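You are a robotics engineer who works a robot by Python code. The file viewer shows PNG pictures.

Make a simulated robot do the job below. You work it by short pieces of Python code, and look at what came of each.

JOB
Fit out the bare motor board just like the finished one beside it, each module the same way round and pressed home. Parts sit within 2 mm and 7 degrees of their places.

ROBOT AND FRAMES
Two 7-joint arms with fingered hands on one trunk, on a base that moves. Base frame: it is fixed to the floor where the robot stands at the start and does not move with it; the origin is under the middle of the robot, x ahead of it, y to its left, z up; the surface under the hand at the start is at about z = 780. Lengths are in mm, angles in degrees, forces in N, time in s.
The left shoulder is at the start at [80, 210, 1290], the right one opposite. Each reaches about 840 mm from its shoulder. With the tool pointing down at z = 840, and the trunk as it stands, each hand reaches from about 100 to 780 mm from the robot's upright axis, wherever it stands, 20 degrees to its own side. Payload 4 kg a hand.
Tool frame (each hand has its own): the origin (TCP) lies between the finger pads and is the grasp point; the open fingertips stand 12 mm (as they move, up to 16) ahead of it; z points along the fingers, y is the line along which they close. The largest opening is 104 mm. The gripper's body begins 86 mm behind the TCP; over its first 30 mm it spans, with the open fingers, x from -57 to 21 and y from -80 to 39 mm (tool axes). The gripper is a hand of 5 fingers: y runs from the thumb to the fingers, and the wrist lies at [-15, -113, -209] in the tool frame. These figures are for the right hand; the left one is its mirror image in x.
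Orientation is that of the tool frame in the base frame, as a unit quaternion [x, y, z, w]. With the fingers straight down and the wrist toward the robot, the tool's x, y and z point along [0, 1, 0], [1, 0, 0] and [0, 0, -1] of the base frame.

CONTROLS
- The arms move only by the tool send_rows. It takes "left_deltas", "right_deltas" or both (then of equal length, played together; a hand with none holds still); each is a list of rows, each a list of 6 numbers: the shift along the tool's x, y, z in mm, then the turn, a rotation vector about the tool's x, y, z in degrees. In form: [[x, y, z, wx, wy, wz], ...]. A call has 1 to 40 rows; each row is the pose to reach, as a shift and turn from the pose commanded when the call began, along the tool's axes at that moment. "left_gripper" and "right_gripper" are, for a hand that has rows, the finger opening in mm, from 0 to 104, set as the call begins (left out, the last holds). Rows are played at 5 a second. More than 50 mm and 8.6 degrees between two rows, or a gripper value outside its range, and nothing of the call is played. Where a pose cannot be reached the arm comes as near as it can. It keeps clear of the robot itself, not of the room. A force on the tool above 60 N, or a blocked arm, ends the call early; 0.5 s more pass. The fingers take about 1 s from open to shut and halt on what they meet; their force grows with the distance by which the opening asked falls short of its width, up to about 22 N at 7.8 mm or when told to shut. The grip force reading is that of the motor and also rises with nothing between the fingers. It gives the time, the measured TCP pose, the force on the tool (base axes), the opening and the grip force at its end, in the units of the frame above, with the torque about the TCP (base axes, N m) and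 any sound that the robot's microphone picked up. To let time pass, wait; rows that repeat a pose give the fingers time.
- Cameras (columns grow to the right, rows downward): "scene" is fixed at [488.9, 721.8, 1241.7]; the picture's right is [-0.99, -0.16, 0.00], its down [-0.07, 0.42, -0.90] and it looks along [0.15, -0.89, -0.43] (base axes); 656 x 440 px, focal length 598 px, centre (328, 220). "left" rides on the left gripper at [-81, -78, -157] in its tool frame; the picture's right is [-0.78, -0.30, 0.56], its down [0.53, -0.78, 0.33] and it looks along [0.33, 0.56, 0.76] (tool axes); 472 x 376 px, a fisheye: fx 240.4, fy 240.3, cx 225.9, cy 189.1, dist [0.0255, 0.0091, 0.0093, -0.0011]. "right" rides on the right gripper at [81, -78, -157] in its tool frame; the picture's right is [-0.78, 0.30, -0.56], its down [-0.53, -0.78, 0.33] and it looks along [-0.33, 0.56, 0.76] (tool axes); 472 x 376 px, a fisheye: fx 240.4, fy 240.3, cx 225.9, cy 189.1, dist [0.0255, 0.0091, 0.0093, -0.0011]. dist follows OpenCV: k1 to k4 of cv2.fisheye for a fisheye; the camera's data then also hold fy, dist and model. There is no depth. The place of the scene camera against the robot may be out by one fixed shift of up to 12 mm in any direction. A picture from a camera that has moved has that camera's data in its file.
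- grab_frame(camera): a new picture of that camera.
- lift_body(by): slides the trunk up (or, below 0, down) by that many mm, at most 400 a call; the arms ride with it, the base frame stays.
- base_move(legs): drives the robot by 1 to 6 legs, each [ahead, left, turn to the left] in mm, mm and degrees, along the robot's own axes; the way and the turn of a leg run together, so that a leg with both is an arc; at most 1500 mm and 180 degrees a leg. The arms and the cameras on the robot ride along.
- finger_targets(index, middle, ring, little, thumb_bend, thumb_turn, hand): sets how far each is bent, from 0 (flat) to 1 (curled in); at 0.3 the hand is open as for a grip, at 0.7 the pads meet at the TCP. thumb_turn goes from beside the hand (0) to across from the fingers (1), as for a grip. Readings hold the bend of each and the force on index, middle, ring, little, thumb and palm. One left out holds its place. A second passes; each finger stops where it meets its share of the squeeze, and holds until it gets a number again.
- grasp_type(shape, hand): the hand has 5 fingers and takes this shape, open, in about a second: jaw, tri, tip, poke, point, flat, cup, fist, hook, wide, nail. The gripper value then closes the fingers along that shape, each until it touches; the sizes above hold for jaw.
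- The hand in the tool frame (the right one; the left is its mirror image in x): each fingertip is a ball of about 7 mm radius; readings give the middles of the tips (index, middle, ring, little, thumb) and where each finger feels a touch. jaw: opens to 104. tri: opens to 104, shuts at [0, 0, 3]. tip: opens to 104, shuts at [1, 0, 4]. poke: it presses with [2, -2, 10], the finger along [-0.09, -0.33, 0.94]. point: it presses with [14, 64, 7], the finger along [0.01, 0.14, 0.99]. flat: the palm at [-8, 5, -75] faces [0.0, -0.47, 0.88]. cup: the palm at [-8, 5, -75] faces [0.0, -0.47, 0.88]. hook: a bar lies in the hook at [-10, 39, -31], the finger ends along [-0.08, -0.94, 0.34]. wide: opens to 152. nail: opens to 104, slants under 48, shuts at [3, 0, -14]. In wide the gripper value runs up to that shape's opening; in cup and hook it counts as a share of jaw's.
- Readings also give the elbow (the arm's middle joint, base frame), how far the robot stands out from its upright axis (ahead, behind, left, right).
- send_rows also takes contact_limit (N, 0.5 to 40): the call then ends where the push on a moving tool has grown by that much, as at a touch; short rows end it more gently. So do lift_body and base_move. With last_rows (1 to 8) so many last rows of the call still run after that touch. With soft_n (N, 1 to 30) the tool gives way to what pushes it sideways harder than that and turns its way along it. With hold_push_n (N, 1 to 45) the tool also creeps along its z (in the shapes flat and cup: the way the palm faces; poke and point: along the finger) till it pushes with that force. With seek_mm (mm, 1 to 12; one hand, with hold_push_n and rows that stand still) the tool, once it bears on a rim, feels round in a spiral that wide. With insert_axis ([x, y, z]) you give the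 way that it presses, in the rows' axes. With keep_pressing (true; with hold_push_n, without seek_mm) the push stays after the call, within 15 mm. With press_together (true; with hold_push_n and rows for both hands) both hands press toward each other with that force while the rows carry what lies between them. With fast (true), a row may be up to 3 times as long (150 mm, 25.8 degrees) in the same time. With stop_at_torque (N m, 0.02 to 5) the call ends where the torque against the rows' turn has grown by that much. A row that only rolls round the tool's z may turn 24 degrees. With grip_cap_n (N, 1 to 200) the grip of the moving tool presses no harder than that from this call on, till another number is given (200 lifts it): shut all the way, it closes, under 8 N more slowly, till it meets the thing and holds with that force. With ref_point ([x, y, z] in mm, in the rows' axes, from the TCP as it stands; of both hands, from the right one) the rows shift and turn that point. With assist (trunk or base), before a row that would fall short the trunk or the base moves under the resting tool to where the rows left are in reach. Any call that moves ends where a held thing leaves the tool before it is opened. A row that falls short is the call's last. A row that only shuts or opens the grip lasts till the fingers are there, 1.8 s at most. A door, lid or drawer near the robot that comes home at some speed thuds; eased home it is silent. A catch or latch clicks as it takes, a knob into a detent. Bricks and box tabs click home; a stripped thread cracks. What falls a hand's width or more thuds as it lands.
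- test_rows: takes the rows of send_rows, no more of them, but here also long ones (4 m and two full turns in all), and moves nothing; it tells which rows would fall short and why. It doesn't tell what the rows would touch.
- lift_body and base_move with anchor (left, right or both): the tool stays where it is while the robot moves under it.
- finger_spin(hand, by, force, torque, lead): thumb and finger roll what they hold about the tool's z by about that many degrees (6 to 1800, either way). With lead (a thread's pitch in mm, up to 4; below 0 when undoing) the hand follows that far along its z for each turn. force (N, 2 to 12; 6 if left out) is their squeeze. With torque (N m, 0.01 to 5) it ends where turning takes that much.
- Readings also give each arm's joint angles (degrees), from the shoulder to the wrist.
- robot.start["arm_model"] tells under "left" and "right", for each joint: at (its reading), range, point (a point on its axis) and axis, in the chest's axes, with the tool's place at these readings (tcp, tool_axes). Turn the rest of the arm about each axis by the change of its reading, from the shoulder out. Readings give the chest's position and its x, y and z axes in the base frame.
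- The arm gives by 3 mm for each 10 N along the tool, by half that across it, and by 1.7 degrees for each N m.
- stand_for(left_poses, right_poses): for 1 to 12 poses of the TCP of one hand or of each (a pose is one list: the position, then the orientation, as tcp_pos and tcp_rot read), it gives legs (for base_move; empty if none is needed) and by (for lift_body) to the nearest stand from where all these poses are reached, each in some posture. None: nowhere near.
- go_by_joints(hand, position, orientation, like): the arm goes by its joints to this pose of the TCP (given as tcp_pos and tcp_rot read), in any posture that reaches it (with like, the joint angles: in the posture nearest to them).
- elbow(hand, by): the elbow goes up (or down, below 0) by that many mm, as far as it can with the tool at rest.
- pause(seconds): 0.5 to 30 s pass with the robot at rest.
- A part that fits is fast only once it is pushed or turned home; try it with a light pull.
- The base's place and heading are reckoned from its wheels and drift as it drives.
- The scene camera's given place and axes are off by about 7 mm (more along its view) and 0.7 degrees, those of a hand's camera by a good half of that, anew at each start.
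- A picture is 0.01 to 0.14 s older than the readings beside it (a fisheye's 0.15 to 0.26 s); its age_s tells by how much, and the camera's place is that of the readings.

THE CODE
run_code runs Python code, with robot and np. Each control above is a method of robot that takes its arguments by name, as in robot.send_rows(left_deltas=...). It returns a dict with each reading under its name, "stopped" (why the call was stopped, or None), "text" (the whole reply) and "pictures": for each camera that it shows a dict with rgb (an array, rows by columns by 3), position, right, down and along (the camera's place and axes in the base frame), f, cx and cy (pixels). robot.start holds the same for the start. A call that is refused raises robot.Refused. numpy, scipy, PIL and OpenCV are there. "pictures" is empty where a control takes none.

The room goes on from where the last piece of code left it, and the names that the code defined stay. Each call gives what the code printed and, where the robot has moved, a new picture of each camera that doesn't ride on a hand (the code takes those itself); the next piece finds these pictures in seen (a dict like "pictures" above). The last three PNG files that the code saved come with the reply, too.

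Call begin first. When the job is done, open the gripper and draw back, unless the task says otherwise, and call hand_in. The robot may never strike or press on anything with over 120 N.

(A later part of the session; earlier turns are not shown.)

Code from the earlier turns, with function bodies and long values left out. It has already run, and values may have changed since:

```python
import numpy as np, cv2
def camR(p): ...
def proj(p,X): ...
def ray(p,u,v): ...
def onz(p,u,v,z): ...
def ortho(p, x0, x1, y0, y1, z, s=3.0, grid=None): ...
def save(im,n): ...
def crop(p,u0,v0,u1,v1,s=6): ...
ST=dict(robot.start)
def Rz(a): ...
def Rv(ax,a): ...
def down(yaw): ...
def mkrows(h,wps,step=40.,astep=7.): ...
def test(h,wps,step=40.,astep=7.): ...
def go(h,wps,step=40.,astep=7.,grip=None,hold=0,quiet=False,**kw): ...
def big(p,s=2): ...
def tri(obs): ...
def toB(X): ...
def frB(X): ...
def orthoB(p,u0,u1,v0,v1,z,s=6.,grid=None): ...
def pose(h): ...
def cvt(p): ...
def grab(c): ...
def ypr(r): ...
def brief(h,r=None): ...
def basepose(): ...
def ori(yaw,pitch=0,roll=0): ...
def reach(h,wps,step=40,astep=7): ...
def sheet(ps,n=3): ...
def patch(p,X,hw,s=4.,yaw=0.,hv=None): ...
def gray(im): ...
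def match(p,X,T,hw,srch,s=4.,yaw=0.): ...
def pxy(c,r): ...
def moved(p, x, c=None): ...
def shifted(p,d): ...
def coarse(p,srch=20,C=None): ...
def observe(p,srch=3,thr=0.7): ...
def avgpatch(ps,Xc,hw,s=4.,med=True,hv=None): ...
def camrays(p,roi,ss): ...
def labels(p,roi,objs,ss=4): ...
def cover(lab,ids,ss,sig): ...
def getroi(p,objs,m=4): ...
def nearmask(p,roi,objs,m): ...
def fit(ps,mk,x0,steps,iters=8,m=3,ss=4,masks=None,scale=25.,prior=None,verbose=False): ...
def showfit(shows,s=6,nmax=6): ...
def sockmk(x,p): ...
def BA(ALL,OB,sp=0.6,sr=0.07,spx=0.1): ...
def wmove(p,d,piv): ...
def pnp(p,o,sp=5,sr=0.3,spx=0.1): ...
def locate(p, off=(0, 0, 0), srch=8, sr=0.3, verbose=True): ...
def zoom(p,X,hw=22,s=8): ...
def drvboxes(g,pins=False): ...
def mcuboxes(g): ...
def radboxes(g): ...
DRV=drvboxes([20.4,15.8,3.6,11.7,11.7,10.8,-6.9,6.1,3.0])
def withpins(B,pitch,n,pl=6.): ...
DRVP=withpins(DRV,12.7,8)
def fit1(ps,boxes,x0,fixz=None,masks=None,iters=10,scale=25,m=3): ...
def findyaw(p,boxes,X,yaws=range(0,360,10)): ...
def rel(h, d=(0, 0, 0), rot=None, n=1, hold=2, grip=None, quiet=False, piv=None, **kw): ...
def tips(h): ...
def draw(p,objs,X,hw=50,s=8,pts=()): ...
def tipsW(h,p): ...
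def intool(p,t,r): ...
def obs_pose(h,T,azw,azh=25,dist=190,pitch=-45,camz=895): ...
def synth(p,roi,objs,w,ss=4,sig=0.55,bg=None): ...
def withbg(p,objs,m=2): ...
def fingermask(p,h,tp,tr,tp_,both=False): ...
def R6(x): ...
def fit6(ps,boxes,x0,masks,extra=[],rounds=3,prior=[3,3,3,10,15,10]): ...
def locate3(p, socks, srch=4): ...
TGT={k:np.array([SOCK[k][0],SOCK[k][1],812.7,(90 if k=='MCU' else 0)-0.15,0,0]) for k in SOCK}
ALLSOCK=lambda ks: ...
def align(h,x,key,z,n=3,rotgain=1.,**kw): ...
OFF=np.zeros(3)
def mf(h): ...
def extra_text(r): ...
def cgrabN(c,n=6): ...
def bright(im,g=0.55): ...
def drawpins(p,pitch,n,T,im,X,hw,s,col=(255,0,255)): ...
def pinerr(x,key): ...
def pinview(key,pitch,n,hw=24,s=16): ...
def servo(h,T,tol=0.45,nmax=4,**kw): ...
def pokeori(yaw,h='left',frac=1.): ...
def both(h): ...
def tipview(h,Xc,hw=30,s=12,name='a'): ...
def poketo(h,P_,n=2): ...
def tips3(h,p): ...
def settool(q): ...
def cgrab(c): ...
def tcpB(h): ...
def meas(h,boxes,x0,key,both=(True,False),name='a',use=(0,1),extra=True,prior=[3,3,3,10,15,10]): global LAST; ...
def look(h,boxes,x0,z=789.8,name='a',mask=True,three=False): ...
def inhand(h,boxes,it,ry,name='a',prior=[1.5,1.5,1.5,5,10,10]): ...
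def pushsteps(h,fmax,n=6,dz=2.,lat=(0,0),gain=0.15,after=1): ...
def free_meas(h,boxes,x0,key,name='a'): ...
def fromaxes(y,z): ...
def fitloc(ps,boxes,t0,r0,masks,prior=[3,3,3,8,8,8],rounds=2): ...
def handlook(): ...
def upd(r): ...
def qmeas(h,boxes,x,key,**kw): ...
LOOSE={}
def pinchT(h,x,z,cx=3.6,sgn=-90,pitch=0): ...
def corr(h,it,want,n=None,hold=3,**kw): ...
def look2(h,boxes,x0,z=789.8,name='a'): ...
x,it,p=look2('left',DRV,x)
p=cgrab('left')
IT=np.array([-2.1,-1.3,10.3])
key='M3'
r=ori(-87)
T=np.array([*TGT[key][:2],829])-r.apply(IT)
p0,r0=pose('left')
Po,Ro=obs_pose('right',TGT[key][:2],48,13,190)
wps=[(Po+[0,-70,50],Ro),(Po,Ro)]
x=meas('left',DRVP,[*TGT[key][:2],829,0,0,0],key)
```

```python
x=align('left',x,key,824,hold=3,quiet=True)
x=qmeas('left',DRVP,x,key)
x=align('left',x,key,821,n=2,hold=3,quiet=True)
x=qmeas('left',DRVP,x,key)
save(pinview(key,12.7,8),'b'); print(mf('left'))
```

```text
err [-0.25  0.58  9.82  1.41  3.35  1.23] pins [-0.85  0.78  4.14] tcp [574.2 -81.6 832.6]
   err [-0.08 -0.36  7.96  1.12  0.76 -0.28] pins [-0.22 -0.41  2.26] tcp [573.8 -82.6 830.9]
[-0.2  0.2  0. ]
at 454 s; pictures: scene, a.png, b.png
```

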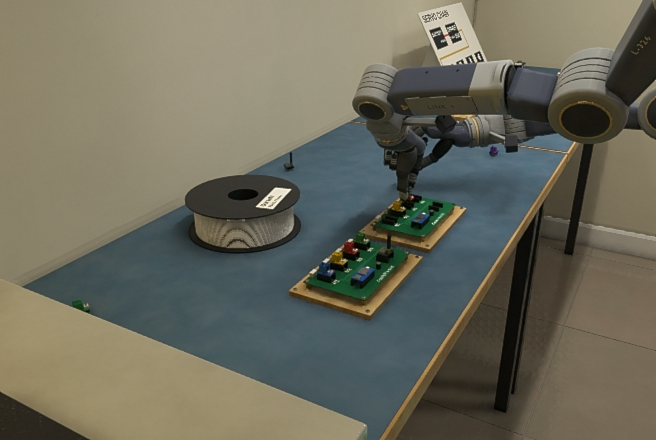

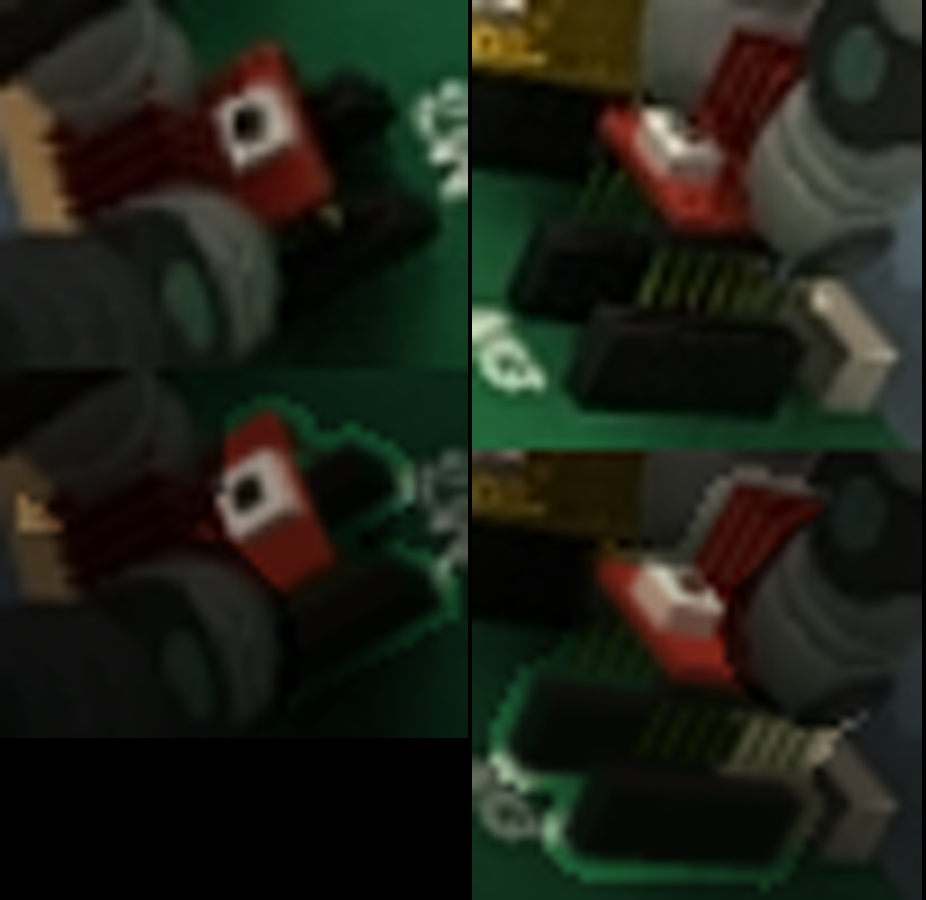

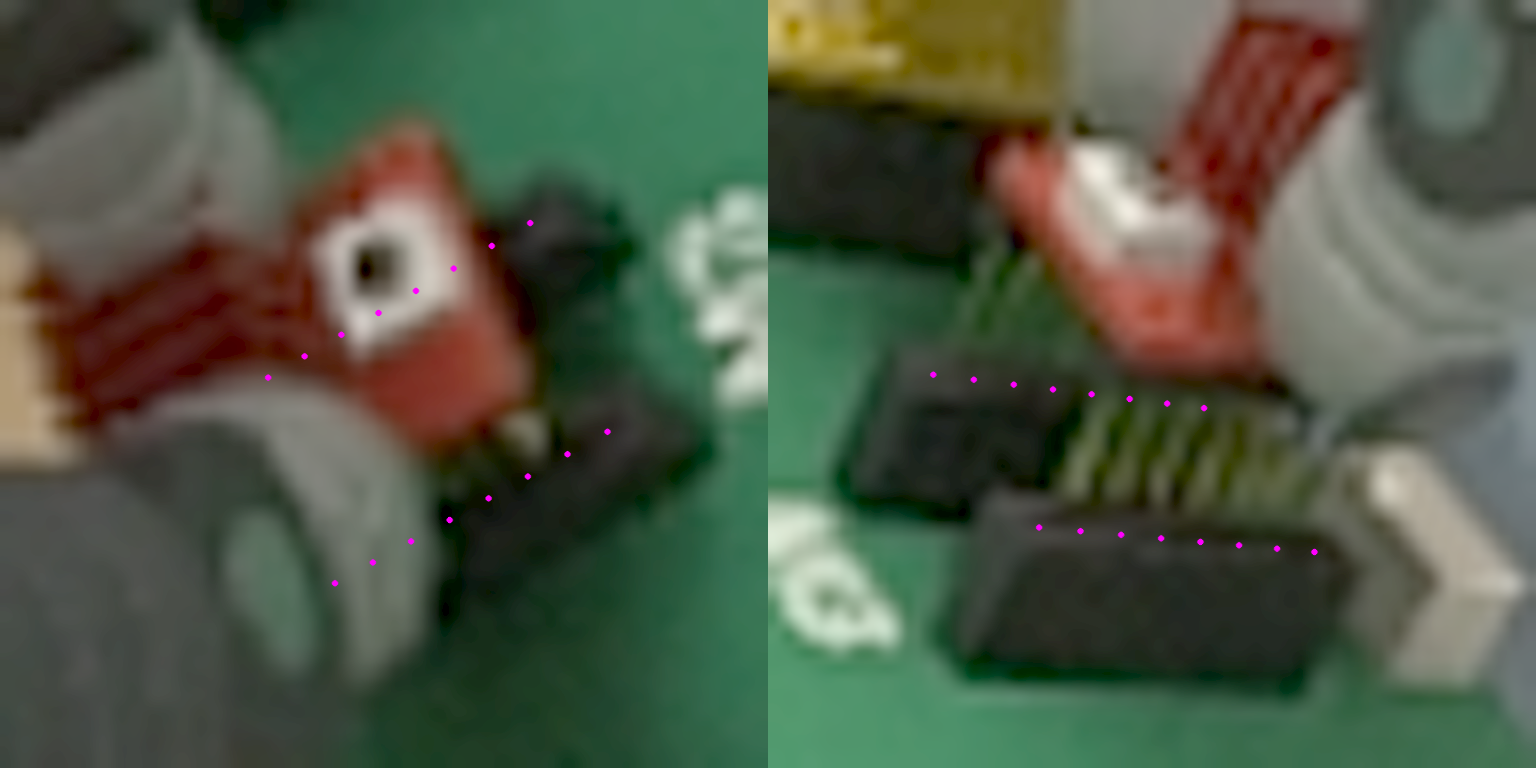

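```python
rel('left',[0.15,0.4,-3],n=2,hold=3,quiet=True); print(mf('left'),ST['left_finger forces'])
x[2]-=3; x=qmeas('left',DRVP,x,key)
for i in range(2):
    r=rel('left',[0,0,-1.5],n=1,hold=3,quiet=True); print(mf('left'),ST['left_finger forces'],extra_text(r))
    x=qmeas('left',DRVP,x,key)
    if abs(mf('left')[:2]).max()>4: break
save(pinview(key,12.7,8),'b')
```

```text
[-0.4  0.5  0.9] [6.5, 0.1, 0.1, 0.0, 7.3, 0.1]
   err [ 0.18 -0.38  6.31  0.57  1.07  0.62] pins [-0.01 -0.27  0.61] tcp [574.  -82.5 828.6]
[0.3 0.8 2.3] [6.6, 0.0, 0.0, 0.0, 7.6, 0.0] []
   err [ 0.03 -0.35  5.5   0.63  1.26  1.57] pins [-0.19 -0.08 -0.2 ] tcp [573.8 -82.6 827.8]
[-0.4  0.7  4.5] [7.2, 0.1, 0.0, 0.1, 8.0, 0.0] []
   err [ 0.47 -0.42  4.96  0.77  3.74  0.64] pins [-0.19 -0.31 -0.72] tcp [574.5 -82.5 826.7]
at 457 s; pictures: scene, a.png, b.png
```

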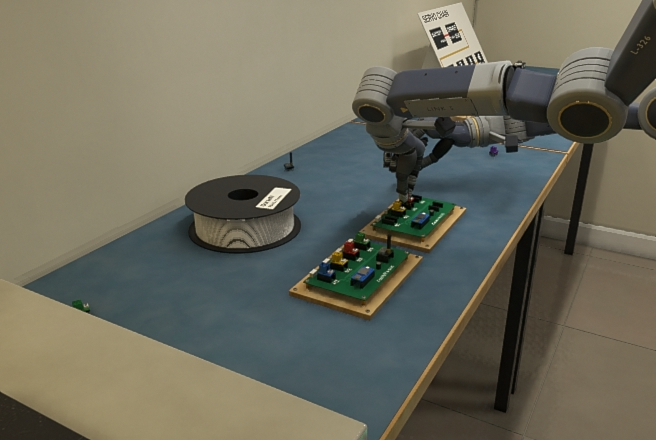

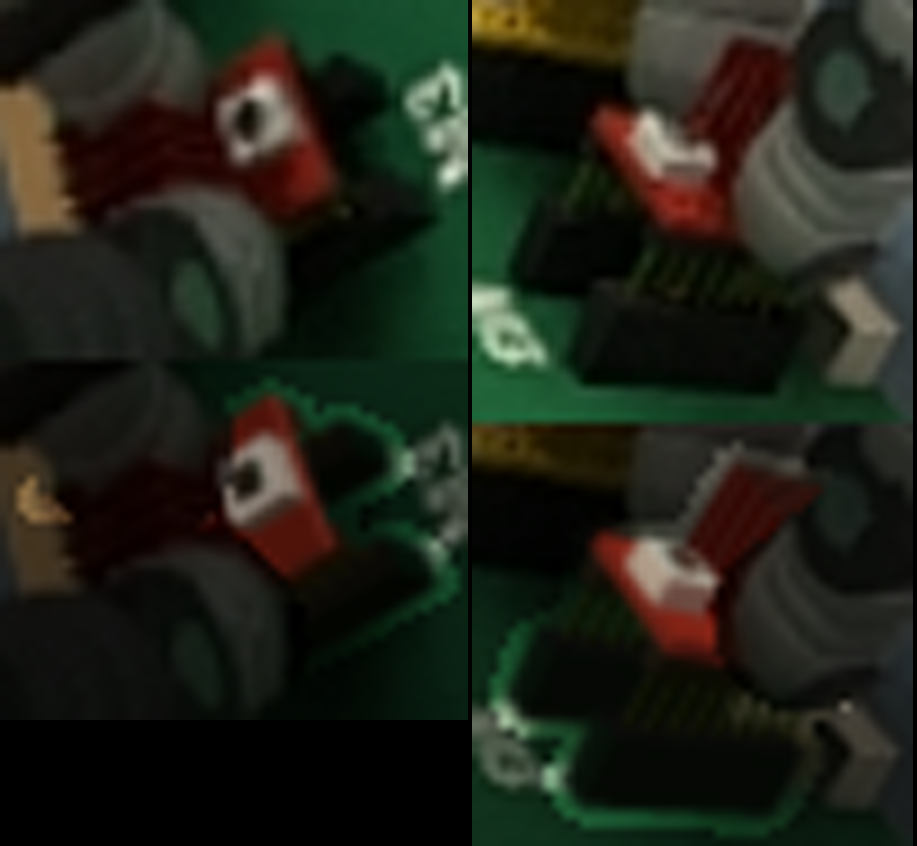

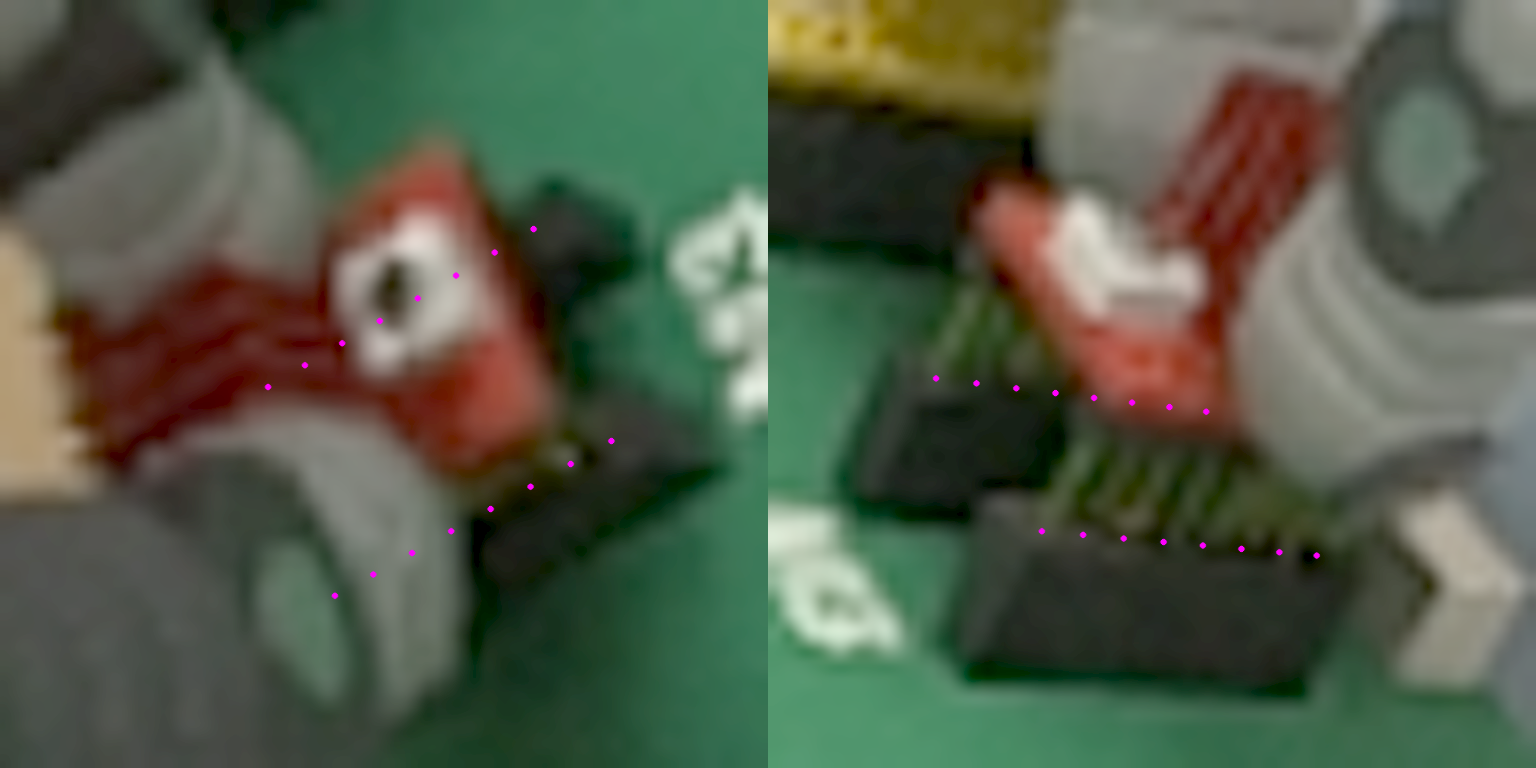

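```python
def steer(h,boxes,x,key,n=4,dz=1.5,lever=15,gain=0.8,fmax=16,**kw):
    for i in range(n):
        # lean of the module's axis in bench axes
        zz=R6(x).apply([0,0,1]); lat=np.clip(-zz[:2]*lever*gain,-1.2,1.2)
        r=rel(h,[lat[0],lat[1],-dz],n=1,hold=3,quiet=True); F=mf(h)
        print(lat.round(2),F,ST[h+'_finger forces'],extra_text(r))
        x=qmeas(h,boxes,x,key,**kw)
        if abs(F[:2]).max()>4 or F[2]>fmax or 'snap' in r['text']: break
    return x
x=steer('left',DRVP,x,key,n=4)
save(pinview(key,12.7,8),'b')
```

```text
[-0.78  0.13] [0.4 0.5 4.8] [7.6, 0.0, 0.0, 0.0, 8.0, 0.0] []
   err [ 0.34 -0.32  4.54  1.23  4.58  0.67] pins [-0.47 -0.22 -1.12] tcp [574.2 -82.3 826.5]
[-0.96  0.12] [0.6 0.1 6.3] [7.7, 0.0, 0.0, 0.1, 8.0, 0.1] []
   err [ 0.02 -0.16  3.98  1.43  6.55  1.83] pins [-1.14  0.14 -1.65] tcp [573.5 -82.6 825.9]
[-1.2   0.35] [ 1.4 -0.2  7.8] [8.5, 0.1, 0.0, 0.0, 7.8, 0.1] []
   err [-0.34 -0.56  3.7  -2.15  2.   -0.69] pins [-0.7  -0.67 -1.99] tcp [572.8 -82.3 825.2]
[-0.43 -0.13] [1.9 0.  9.5] [9.0, 0.0, 0.1, 0.0, 8.5, 0.0] []
   err [-0.64 -0.13  3.01  0.29  0.89  1.09] pins [-0.8   0.06 -2.69] tcp [572.6 -82.1 824.6]
at 460 s; pictures: scene, a.png, b.png
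```

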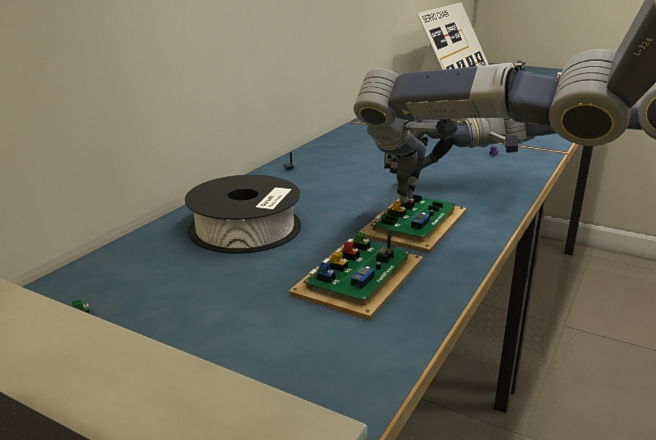

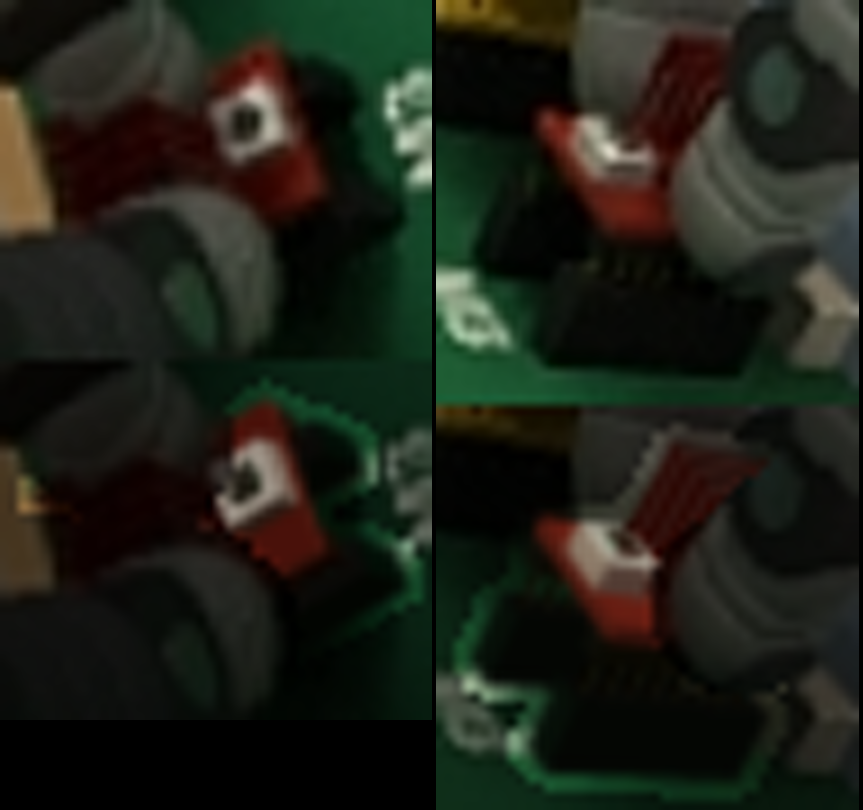

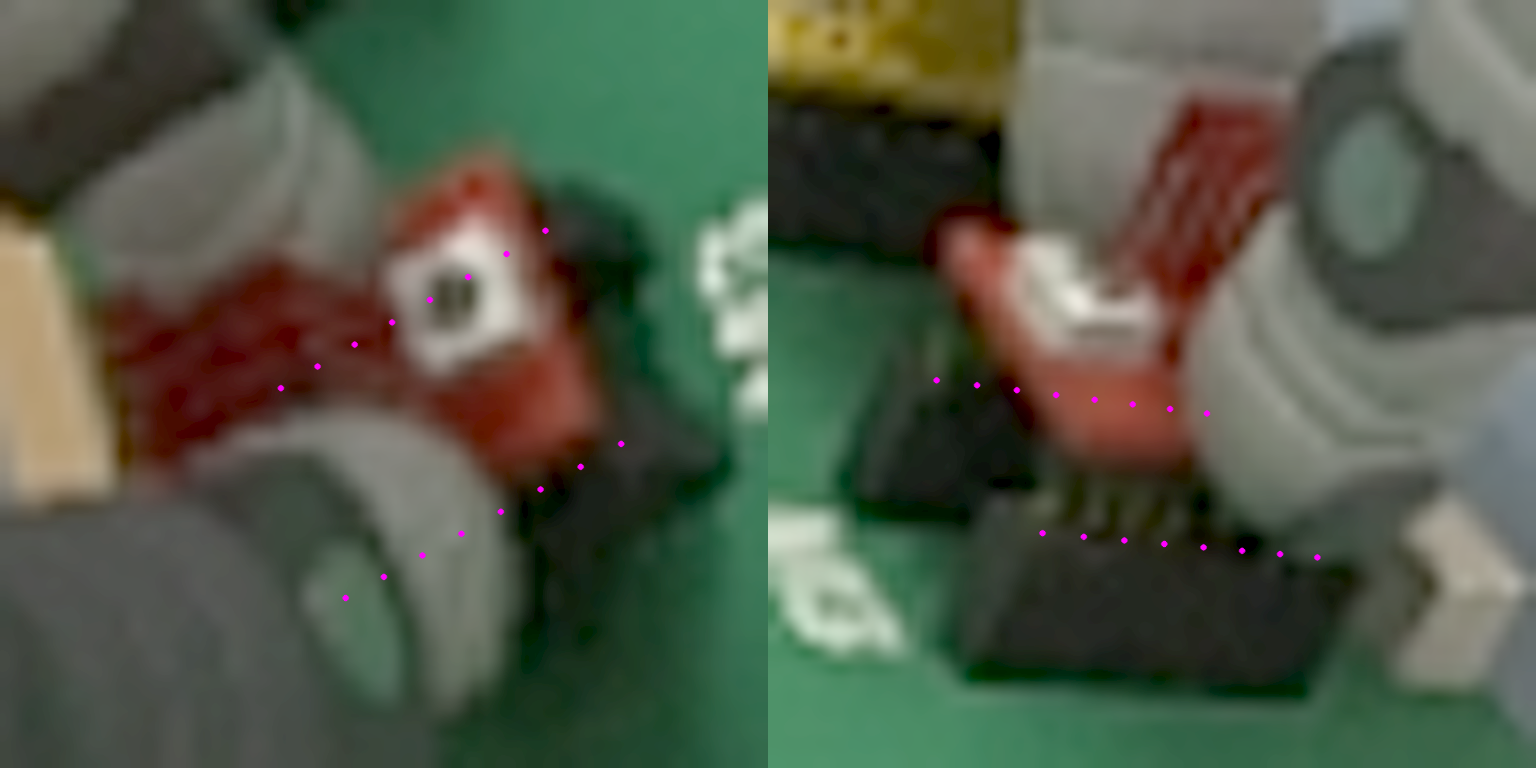

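```python
x=steer('left',DRVP,x,key,n=5,gain=0.4)
save(pinview(key,12.7,8),'b')
```

```text
[-0.09  0.11] [ 1.8  0.5 11.6] [9.3, 0.0, 0.0, 0.0, 9.8, 0.0] []
   err [-0.23 -0.23  2.46  0.89  2.35  0.98] pins [-0.64 -0.06 -3.23] tcp [573.1 -82.2 823.6]
[-0.25  0.1 ] [2.4 0.2 9.9] [8.7, 0.1, 0.0, 0.1, 8.8, 0.0] ['heard: snap']
   err [-0.05 -0.39  0.89 -1.13 -2.02 -1.15] pins [ 0.3 -0.6 -4.8] tcp [573.1 -82.1 821.1]
at 462 s; pictures: scene, a.png, b.png
```

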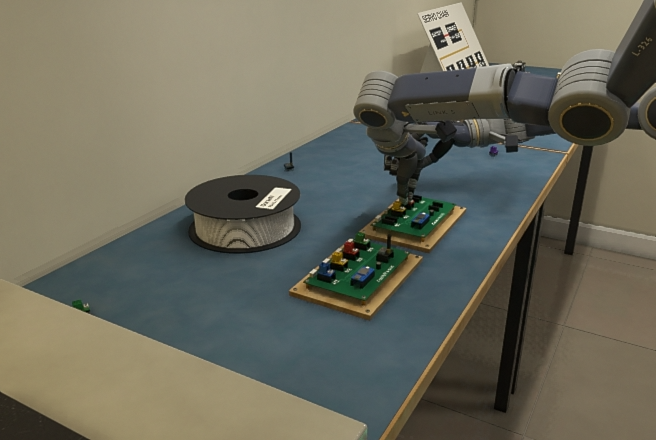

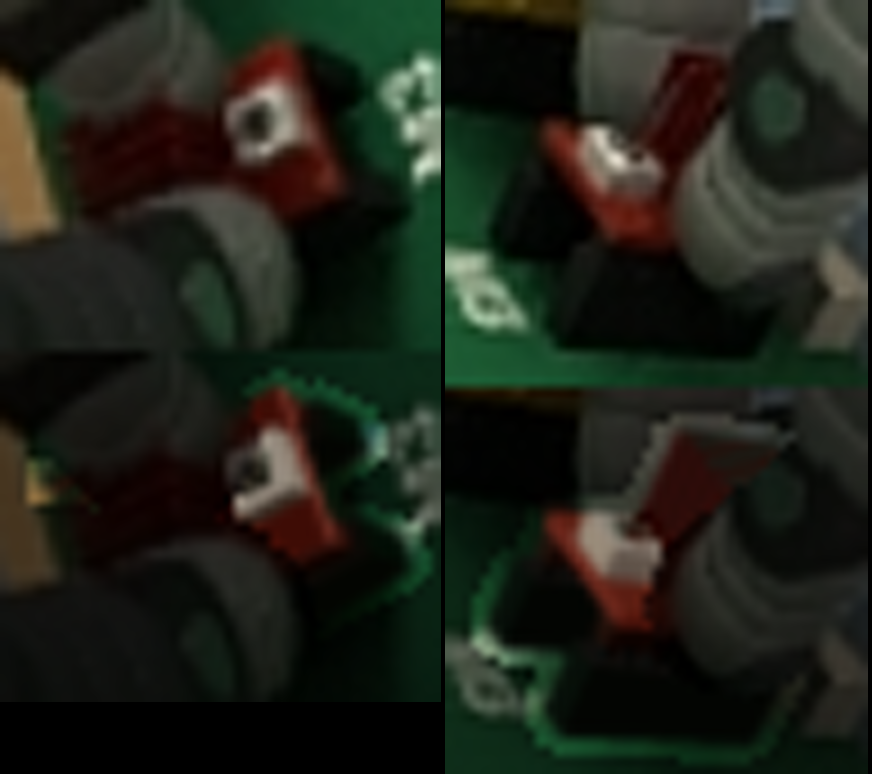

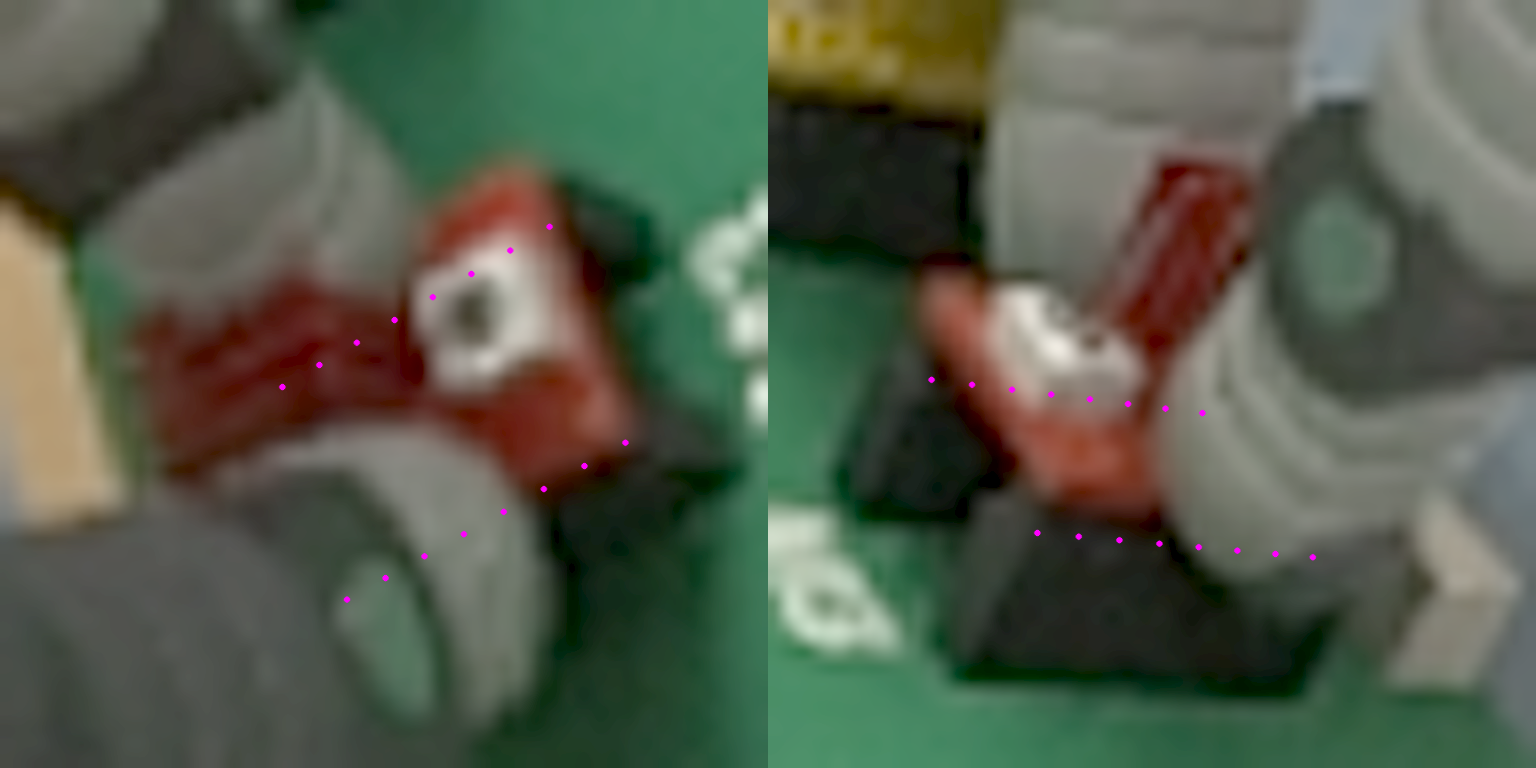

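```python
for i in range(2):
    r=rel('left',[0.5,0,-1.5],n=1,hold=2,quiet=True); print(mf('left'),ST['left_finger forces'],extra_text(r))
def unload(h,fmin=2.5,n=8):
    for i in range(n):
        F=mf(h)
        if F[2]<fmin: break
        rel(h,[F[0]*0.3,F[1]*0.3,min(max(F[2]*0.3,0.8),4)],n=1,hold=2,quiet=True); print(' unload',mf(h))
unload('left')
rel('left',[0,0,0],n=1,hold=4,grip=20)
rel('left',[0,0,28],n=3,hold=4)
x=free_meas('left',DRVP,TGT[key],key)
save(np.hstack([bright(zoom(cgrab(c),[571,-62,815],50,8),.7) for c in('left','right')]),'b')
```

```text
[ 2.3  0.  11.9] [9.5, 0.0, 0.0, 0.0, 9.8, 0.0] []
[ 1.7  0.5 13.7] [9.8, 0.0, 0.0, 0.0, 11.0, 0.0] []
 unload [ 1.6 -0.3  8.3]
 unload [ 1.3 -0.4  4.3]
 unload [ 1.8 -0.4  2.1]
left pos [572.4 -82.6 820.1] ypr [-88.8  -2.9   2.4] F [-0.4 -0.4  0.6] w 20.0 gf 0.1 ff [0.0, 0.0, 0.1, 0.0, 0.0, 0.1] J [-37.  43.  48.  46.  10. -77. -94.] stopped: None
left pos [572.6 -80.8 848.5] ypr [-88.8  -2.9   2.4] F [-1.2 -0.6  0.6] w 20.0 gf 0.0 ff [0.0, 0.0, 0.0, 0.1, 0.1, 0.0] J [-39.  44.  48.  51.   9. -81. -92.] stopped: None
 feats ['M1', 'M2', 'M3', 'M4', 'cap'] [-0.3   0.5   0.18 -0.03  0.02  0.  ] [0.15 0.03 0.06 0.06 0.08]
err [-0.29 -0.35 -0.11 -1.07  1.03 -0.95] pins [-0.47 -0.51 -5.81] rms 8.0
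at 469 s; pictures: scene, a.png, b.png
```

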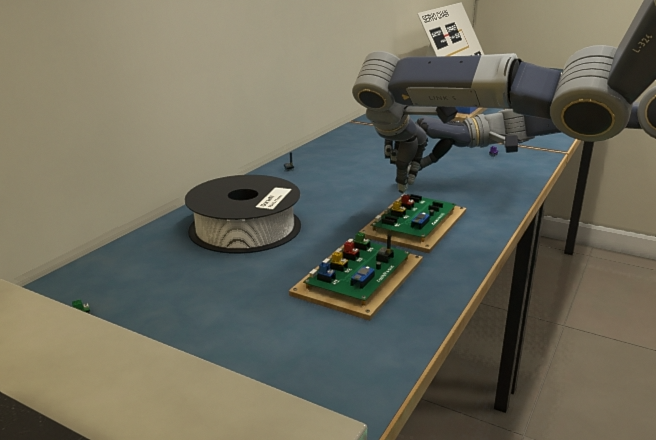

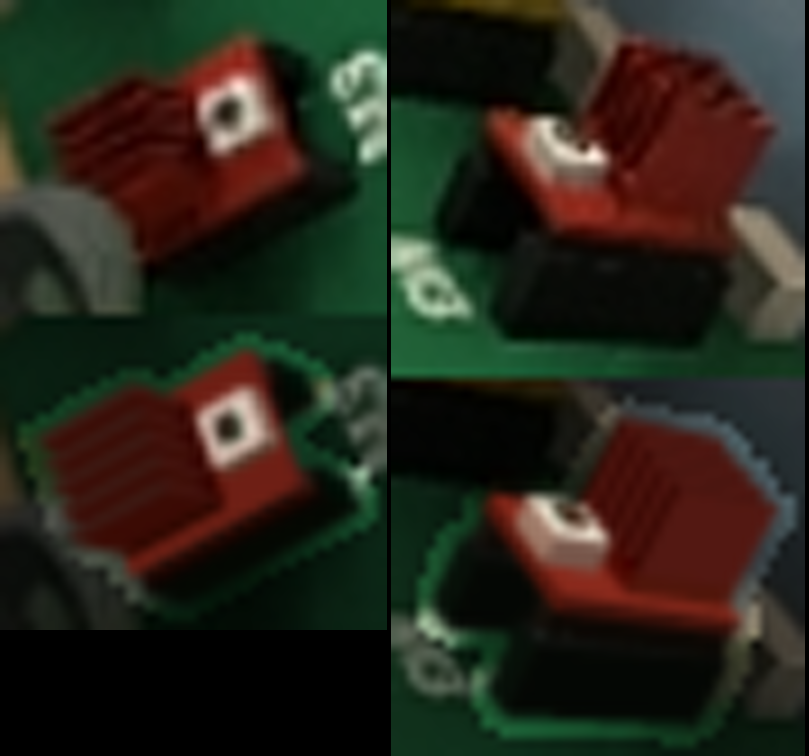

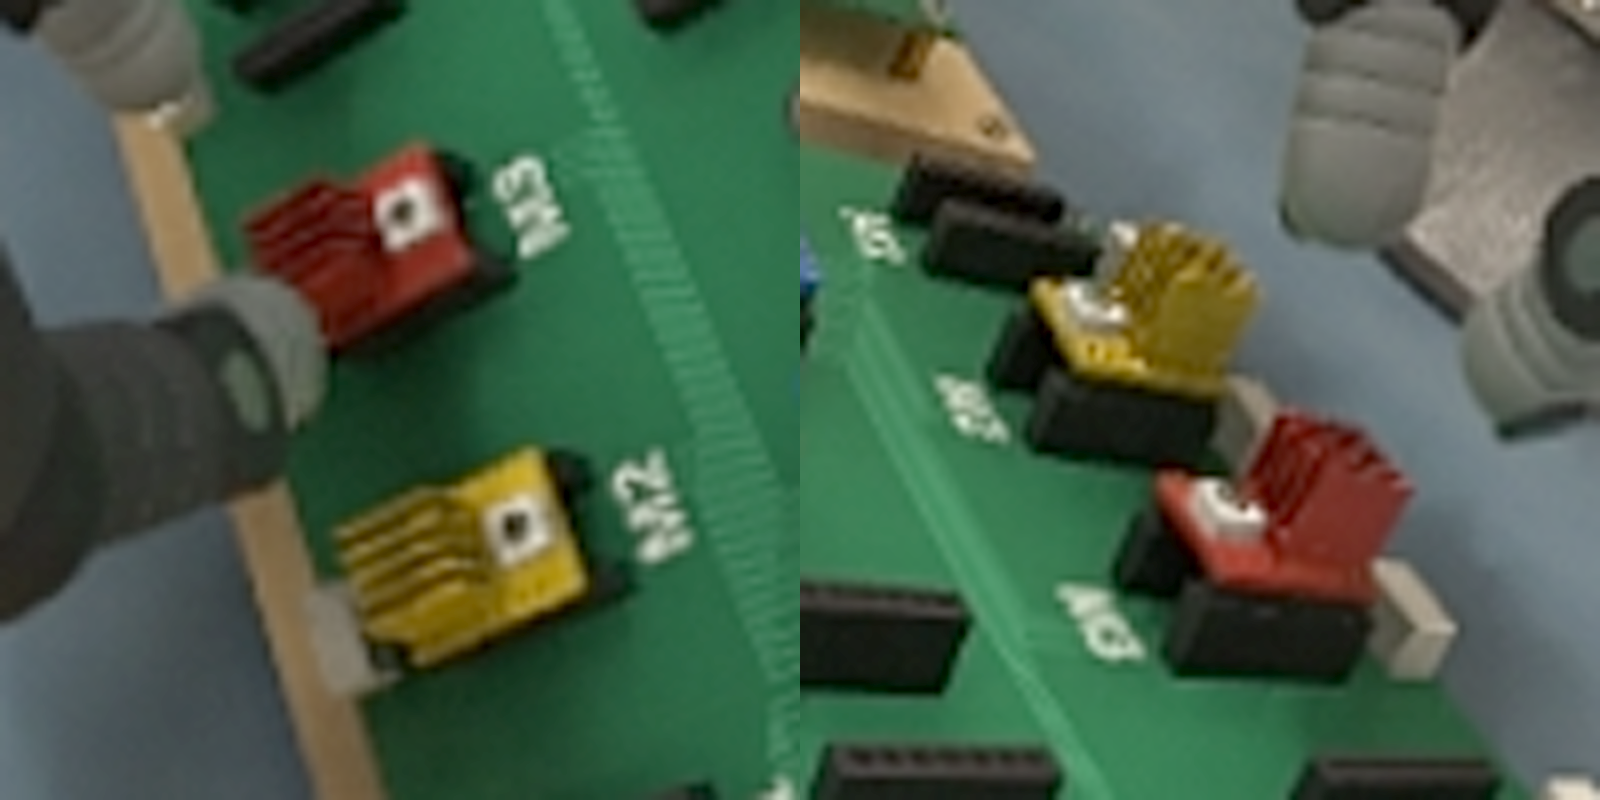

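```python
go('right',[(pose('right')[0]+[0,-80,60],None),([600,-420,980],ori(-20,-10))],grip=26)
go('left',[(pose('left')[0]+[0,0,60],None),([520,20,1010],ori(-40))],grip=26)
print(ST['left_elbow'],ST['right_elbow'])
r=upd(robot.lift_body(by=-100)); brief('right'); brief('left')
T,r=pinchT('right',LOOSE['blue'],799.3)
print(reach('right',[(T+[0,0,60],r),(T,r),(T+[0,0,50],r),([530,-225,850],ori(-30)),([530,-225,799],ori(-30))]))
```

```text
right pos [ 597.3 -417.6  977.5] ypr [-20.  -10.5   0.3] F [ 0.  -0.3 -0.6] w 24.9 gf 0.1 ff [0.0, 0.1, 0.0, 0.1, 0.0, 0.0] J [  6.  23.  24.  96.  -0. -70. -11.] stopped: None
left pos [ 518.8   21.9 1011.4] ypr [-40.1  -0.4   0.1] F [ 0.2  0.3 -0.5] w 24.6 gf 0.1 ff [0.0, 0.1, 0.0, 0.1, 0.0, 0.1] J [-58.  37.  58. 106.  -6. -98. -45.] stopped: None
[203.1, -45.9, 1044.3] [130.6, -308.1, 1011.4]
right pos [ 597.9 -416.8  879.1] ypr [-19.8 -10.6   0.5] F [ 0.4 -0.4  0.3] w 24.9 gf 0.1 ff [0.1, 0.0, 0.1, 0.0, 0.0, 0.1] J [  6.  23.  24.  96.  -0. -71. -12.] stopped: None
left pos [519.1  20.8 911.7] ypr [-40.2  -0.2  -0.1] F [ 0.3 -0.4  0.6] w 24.6 gf 0.1 ff [0.0, 0.1, 0.0, 0.0, 0.0, 0.0] J [-58.  37.  58. 106.  -6. -98. -45.] stopped: None
(True, 'every row is in reach\nright fingertips at the last pose, as now bent (base frame): [[429.0, -414.0, 794.0], [407.0, -401.0, 845.0], [393.0, -409.0, 853.0], [384.0, -415.0, 861.0], [403.0, -382.0, 795.0]]')
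at 476 s; pictures: scene
```

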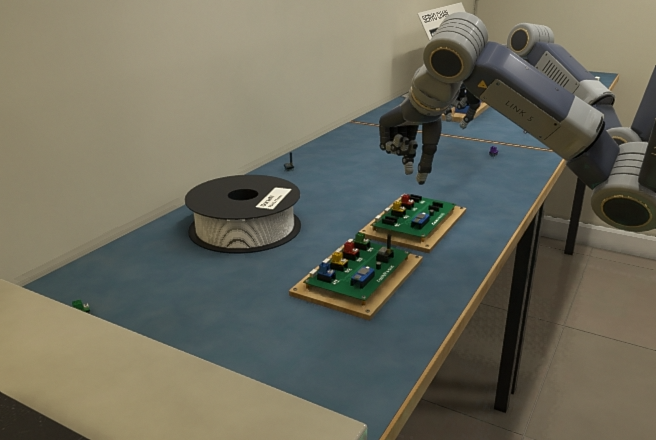

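```python
go('right',[(T+[0,0,65],r),(T+[0,0,35],r)],hold=4)
x,it,p=look('right',DRV,LOOSE['blue'])
corr('right',it,[-2.6,0,21])
x,it,p=look('right',DRV,x,name='b')
```

```text
right pos [ 754.1 -498.5  833.3] ypr [-26.2   0.2  -0.4] F [-0.2 -0.2 -0.5] w 24.9 gf 0.1 ff [0.0, 0.0, 0.0, 0.1, 0.0, 0.0] J [ 20.  63.  19.  25. -17. -50.  -1.] stopped: None
module [ 752.26 -498.28   64.92] rms 6.5 in tool [-0.55 -1.33 42.01] rel yaw 91.1
right pos [ 752.8 -496.1  811.2] ypr [-26.2   0.3  -0.4] F [0.9 0.  0.6] w 24.9 gf 0.0 ff [0.1, 0.0, 0.1, 0.0, 0.1, 0.0] J [ 20.  63.  19.  22. -17. -47.  -0.] stopped: None
module [ 752.14 -498.97   66.08] rms 5.4 in tool [-1.67  0.96 20.43] rel yaw 92.4
at 481 s; pictures: scene, a.png, b.png
```

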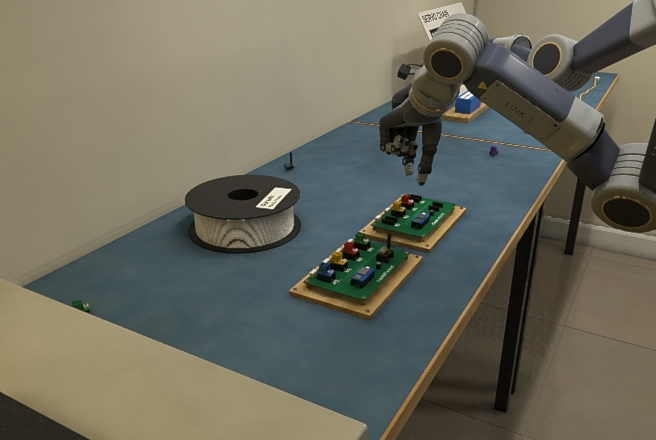

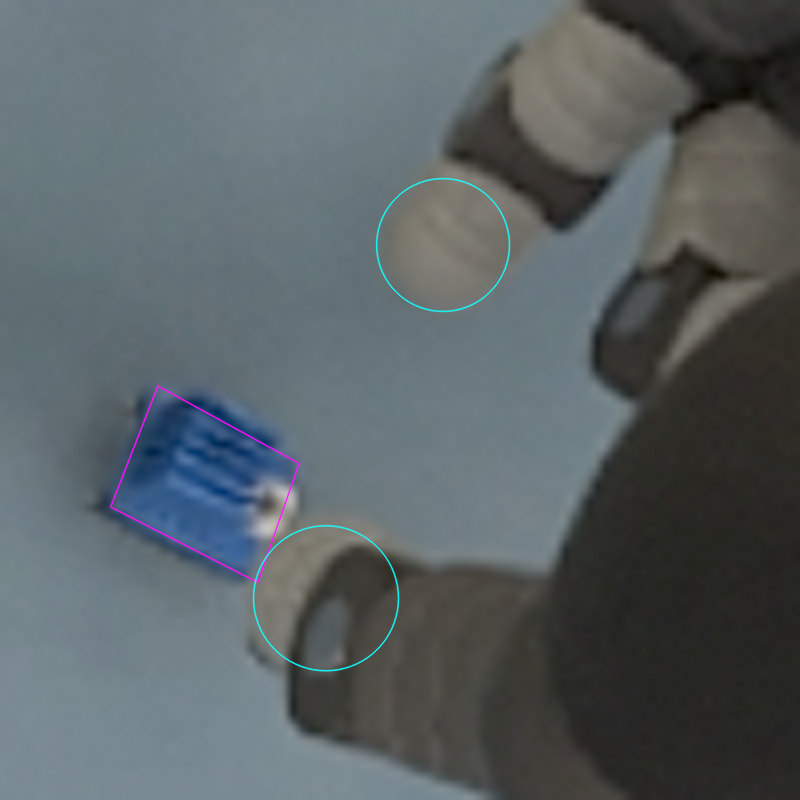

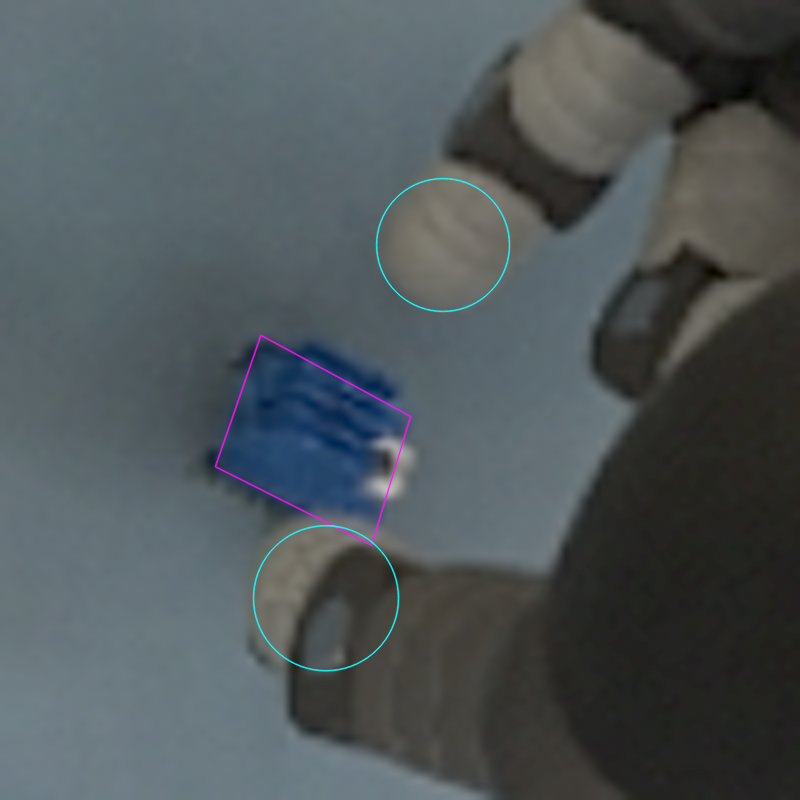

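```python
corr('right',it,[-2.4,0.3,9.3])
x,it,p=look('right',DRV,x,name='a')
if abs(it[0]+2.6)<1.8 and abs(it[1])<2 and abs(it[2]-9.5)<1.8:
    rel('right',[0,0,0],n=1,hold=8,grip=0,grip_cap_n=5)
    print(tips('right'),ST.get('right_touch'))
    r=rel('right',[0,0,24],n=3,hold=3); print(extra_text(r))
    p=cgrab('right'); save(bright(draw(p,[],p['tp'],50,8,tipsW('right',p)),.7),'b')
```

```text
right pos [ 752.6 -496.1  802. ] ypr [-26.2   0.3  -0.4] F [-0.3 -0.6  0.7] w 24.9 gf 0.1 ff [0.0, 0.0, 0.0, 0.1, 0.1, 0.0] J [ 20.  63.  19.  19. -18. -44.   0.] stopped: None
module [ 752.48 -500.11   69.89] rms 4.9 in tool [-3.72  0.6  11.65] rel yaw 96.1
at 482 s; pictures: scene, a.png
```

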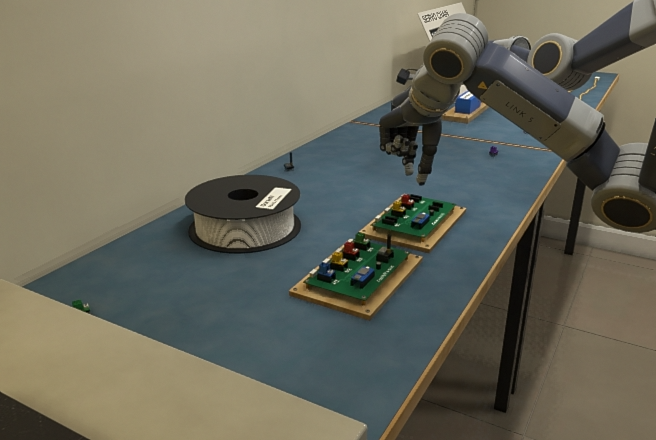

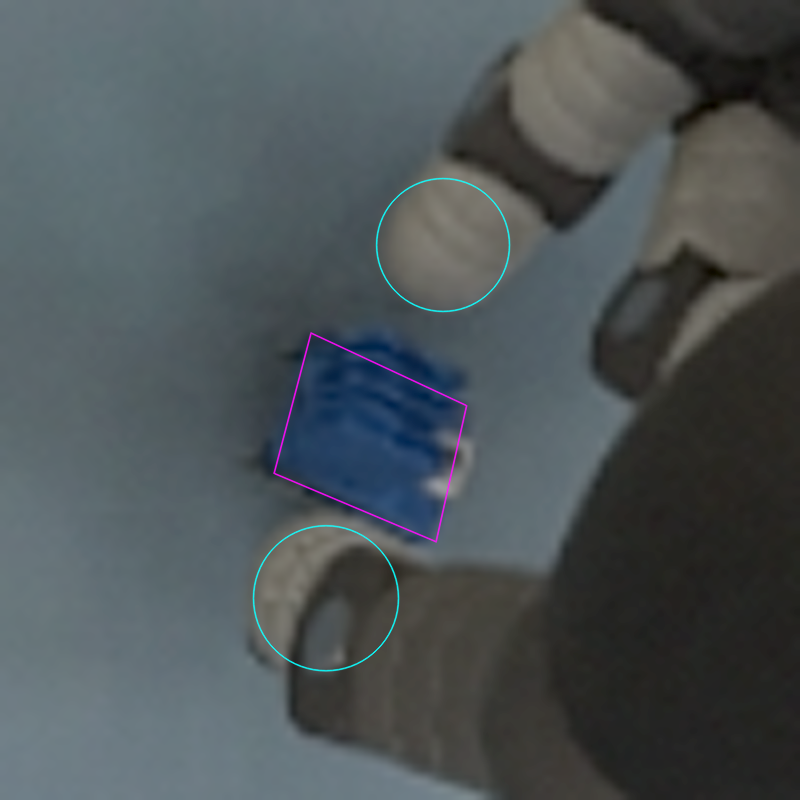

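```python
rel('right',[0,0,-0.6],n=1,hold=8,grip=0,grip_cap_n=5)
print(tips('right'),ST.get('right_touch'))
r=rel('right',[0,0,24],n=3,hold=3); print(extra_text(r))
p=cgrab('right'); save(bright(draw(p,[],p['tp'],50,8,tipsW('right',p)),.7),'b')
```

```text
right pos [ 752.3 -495.9  801.5] ypr [-26.2   0.3  -0.4] F [-0.6 -0.6  0.1] w 3.5 gf 4.8 ff [5.4, 0.0, 0.0, 0.0, 5.5, 0.1] J [ 20.  63.  19.  19. -18. -44.   0.] stopped: None
[[  0.9   8.3   5.2]
 [ -0.3 -12.9   3. ]] [[1.1, 4.8, 4.4], None, None, None, [0.6, -7.6, 3.1]]
right pos [ 753.7 -496.6  825.4] ypr [-26.2   0.3  -0.4] F [ 0.5 -0.2 -0.1] w 3.5 gf 5.2 ff [5.5, 0.1, 0.1, 0.0, 5.3, 0.0] J [ 20.  63.  19.  24. -17. -49.  -1.] stopped: None
[]
at 486 s; pictures: scene, b.png
```

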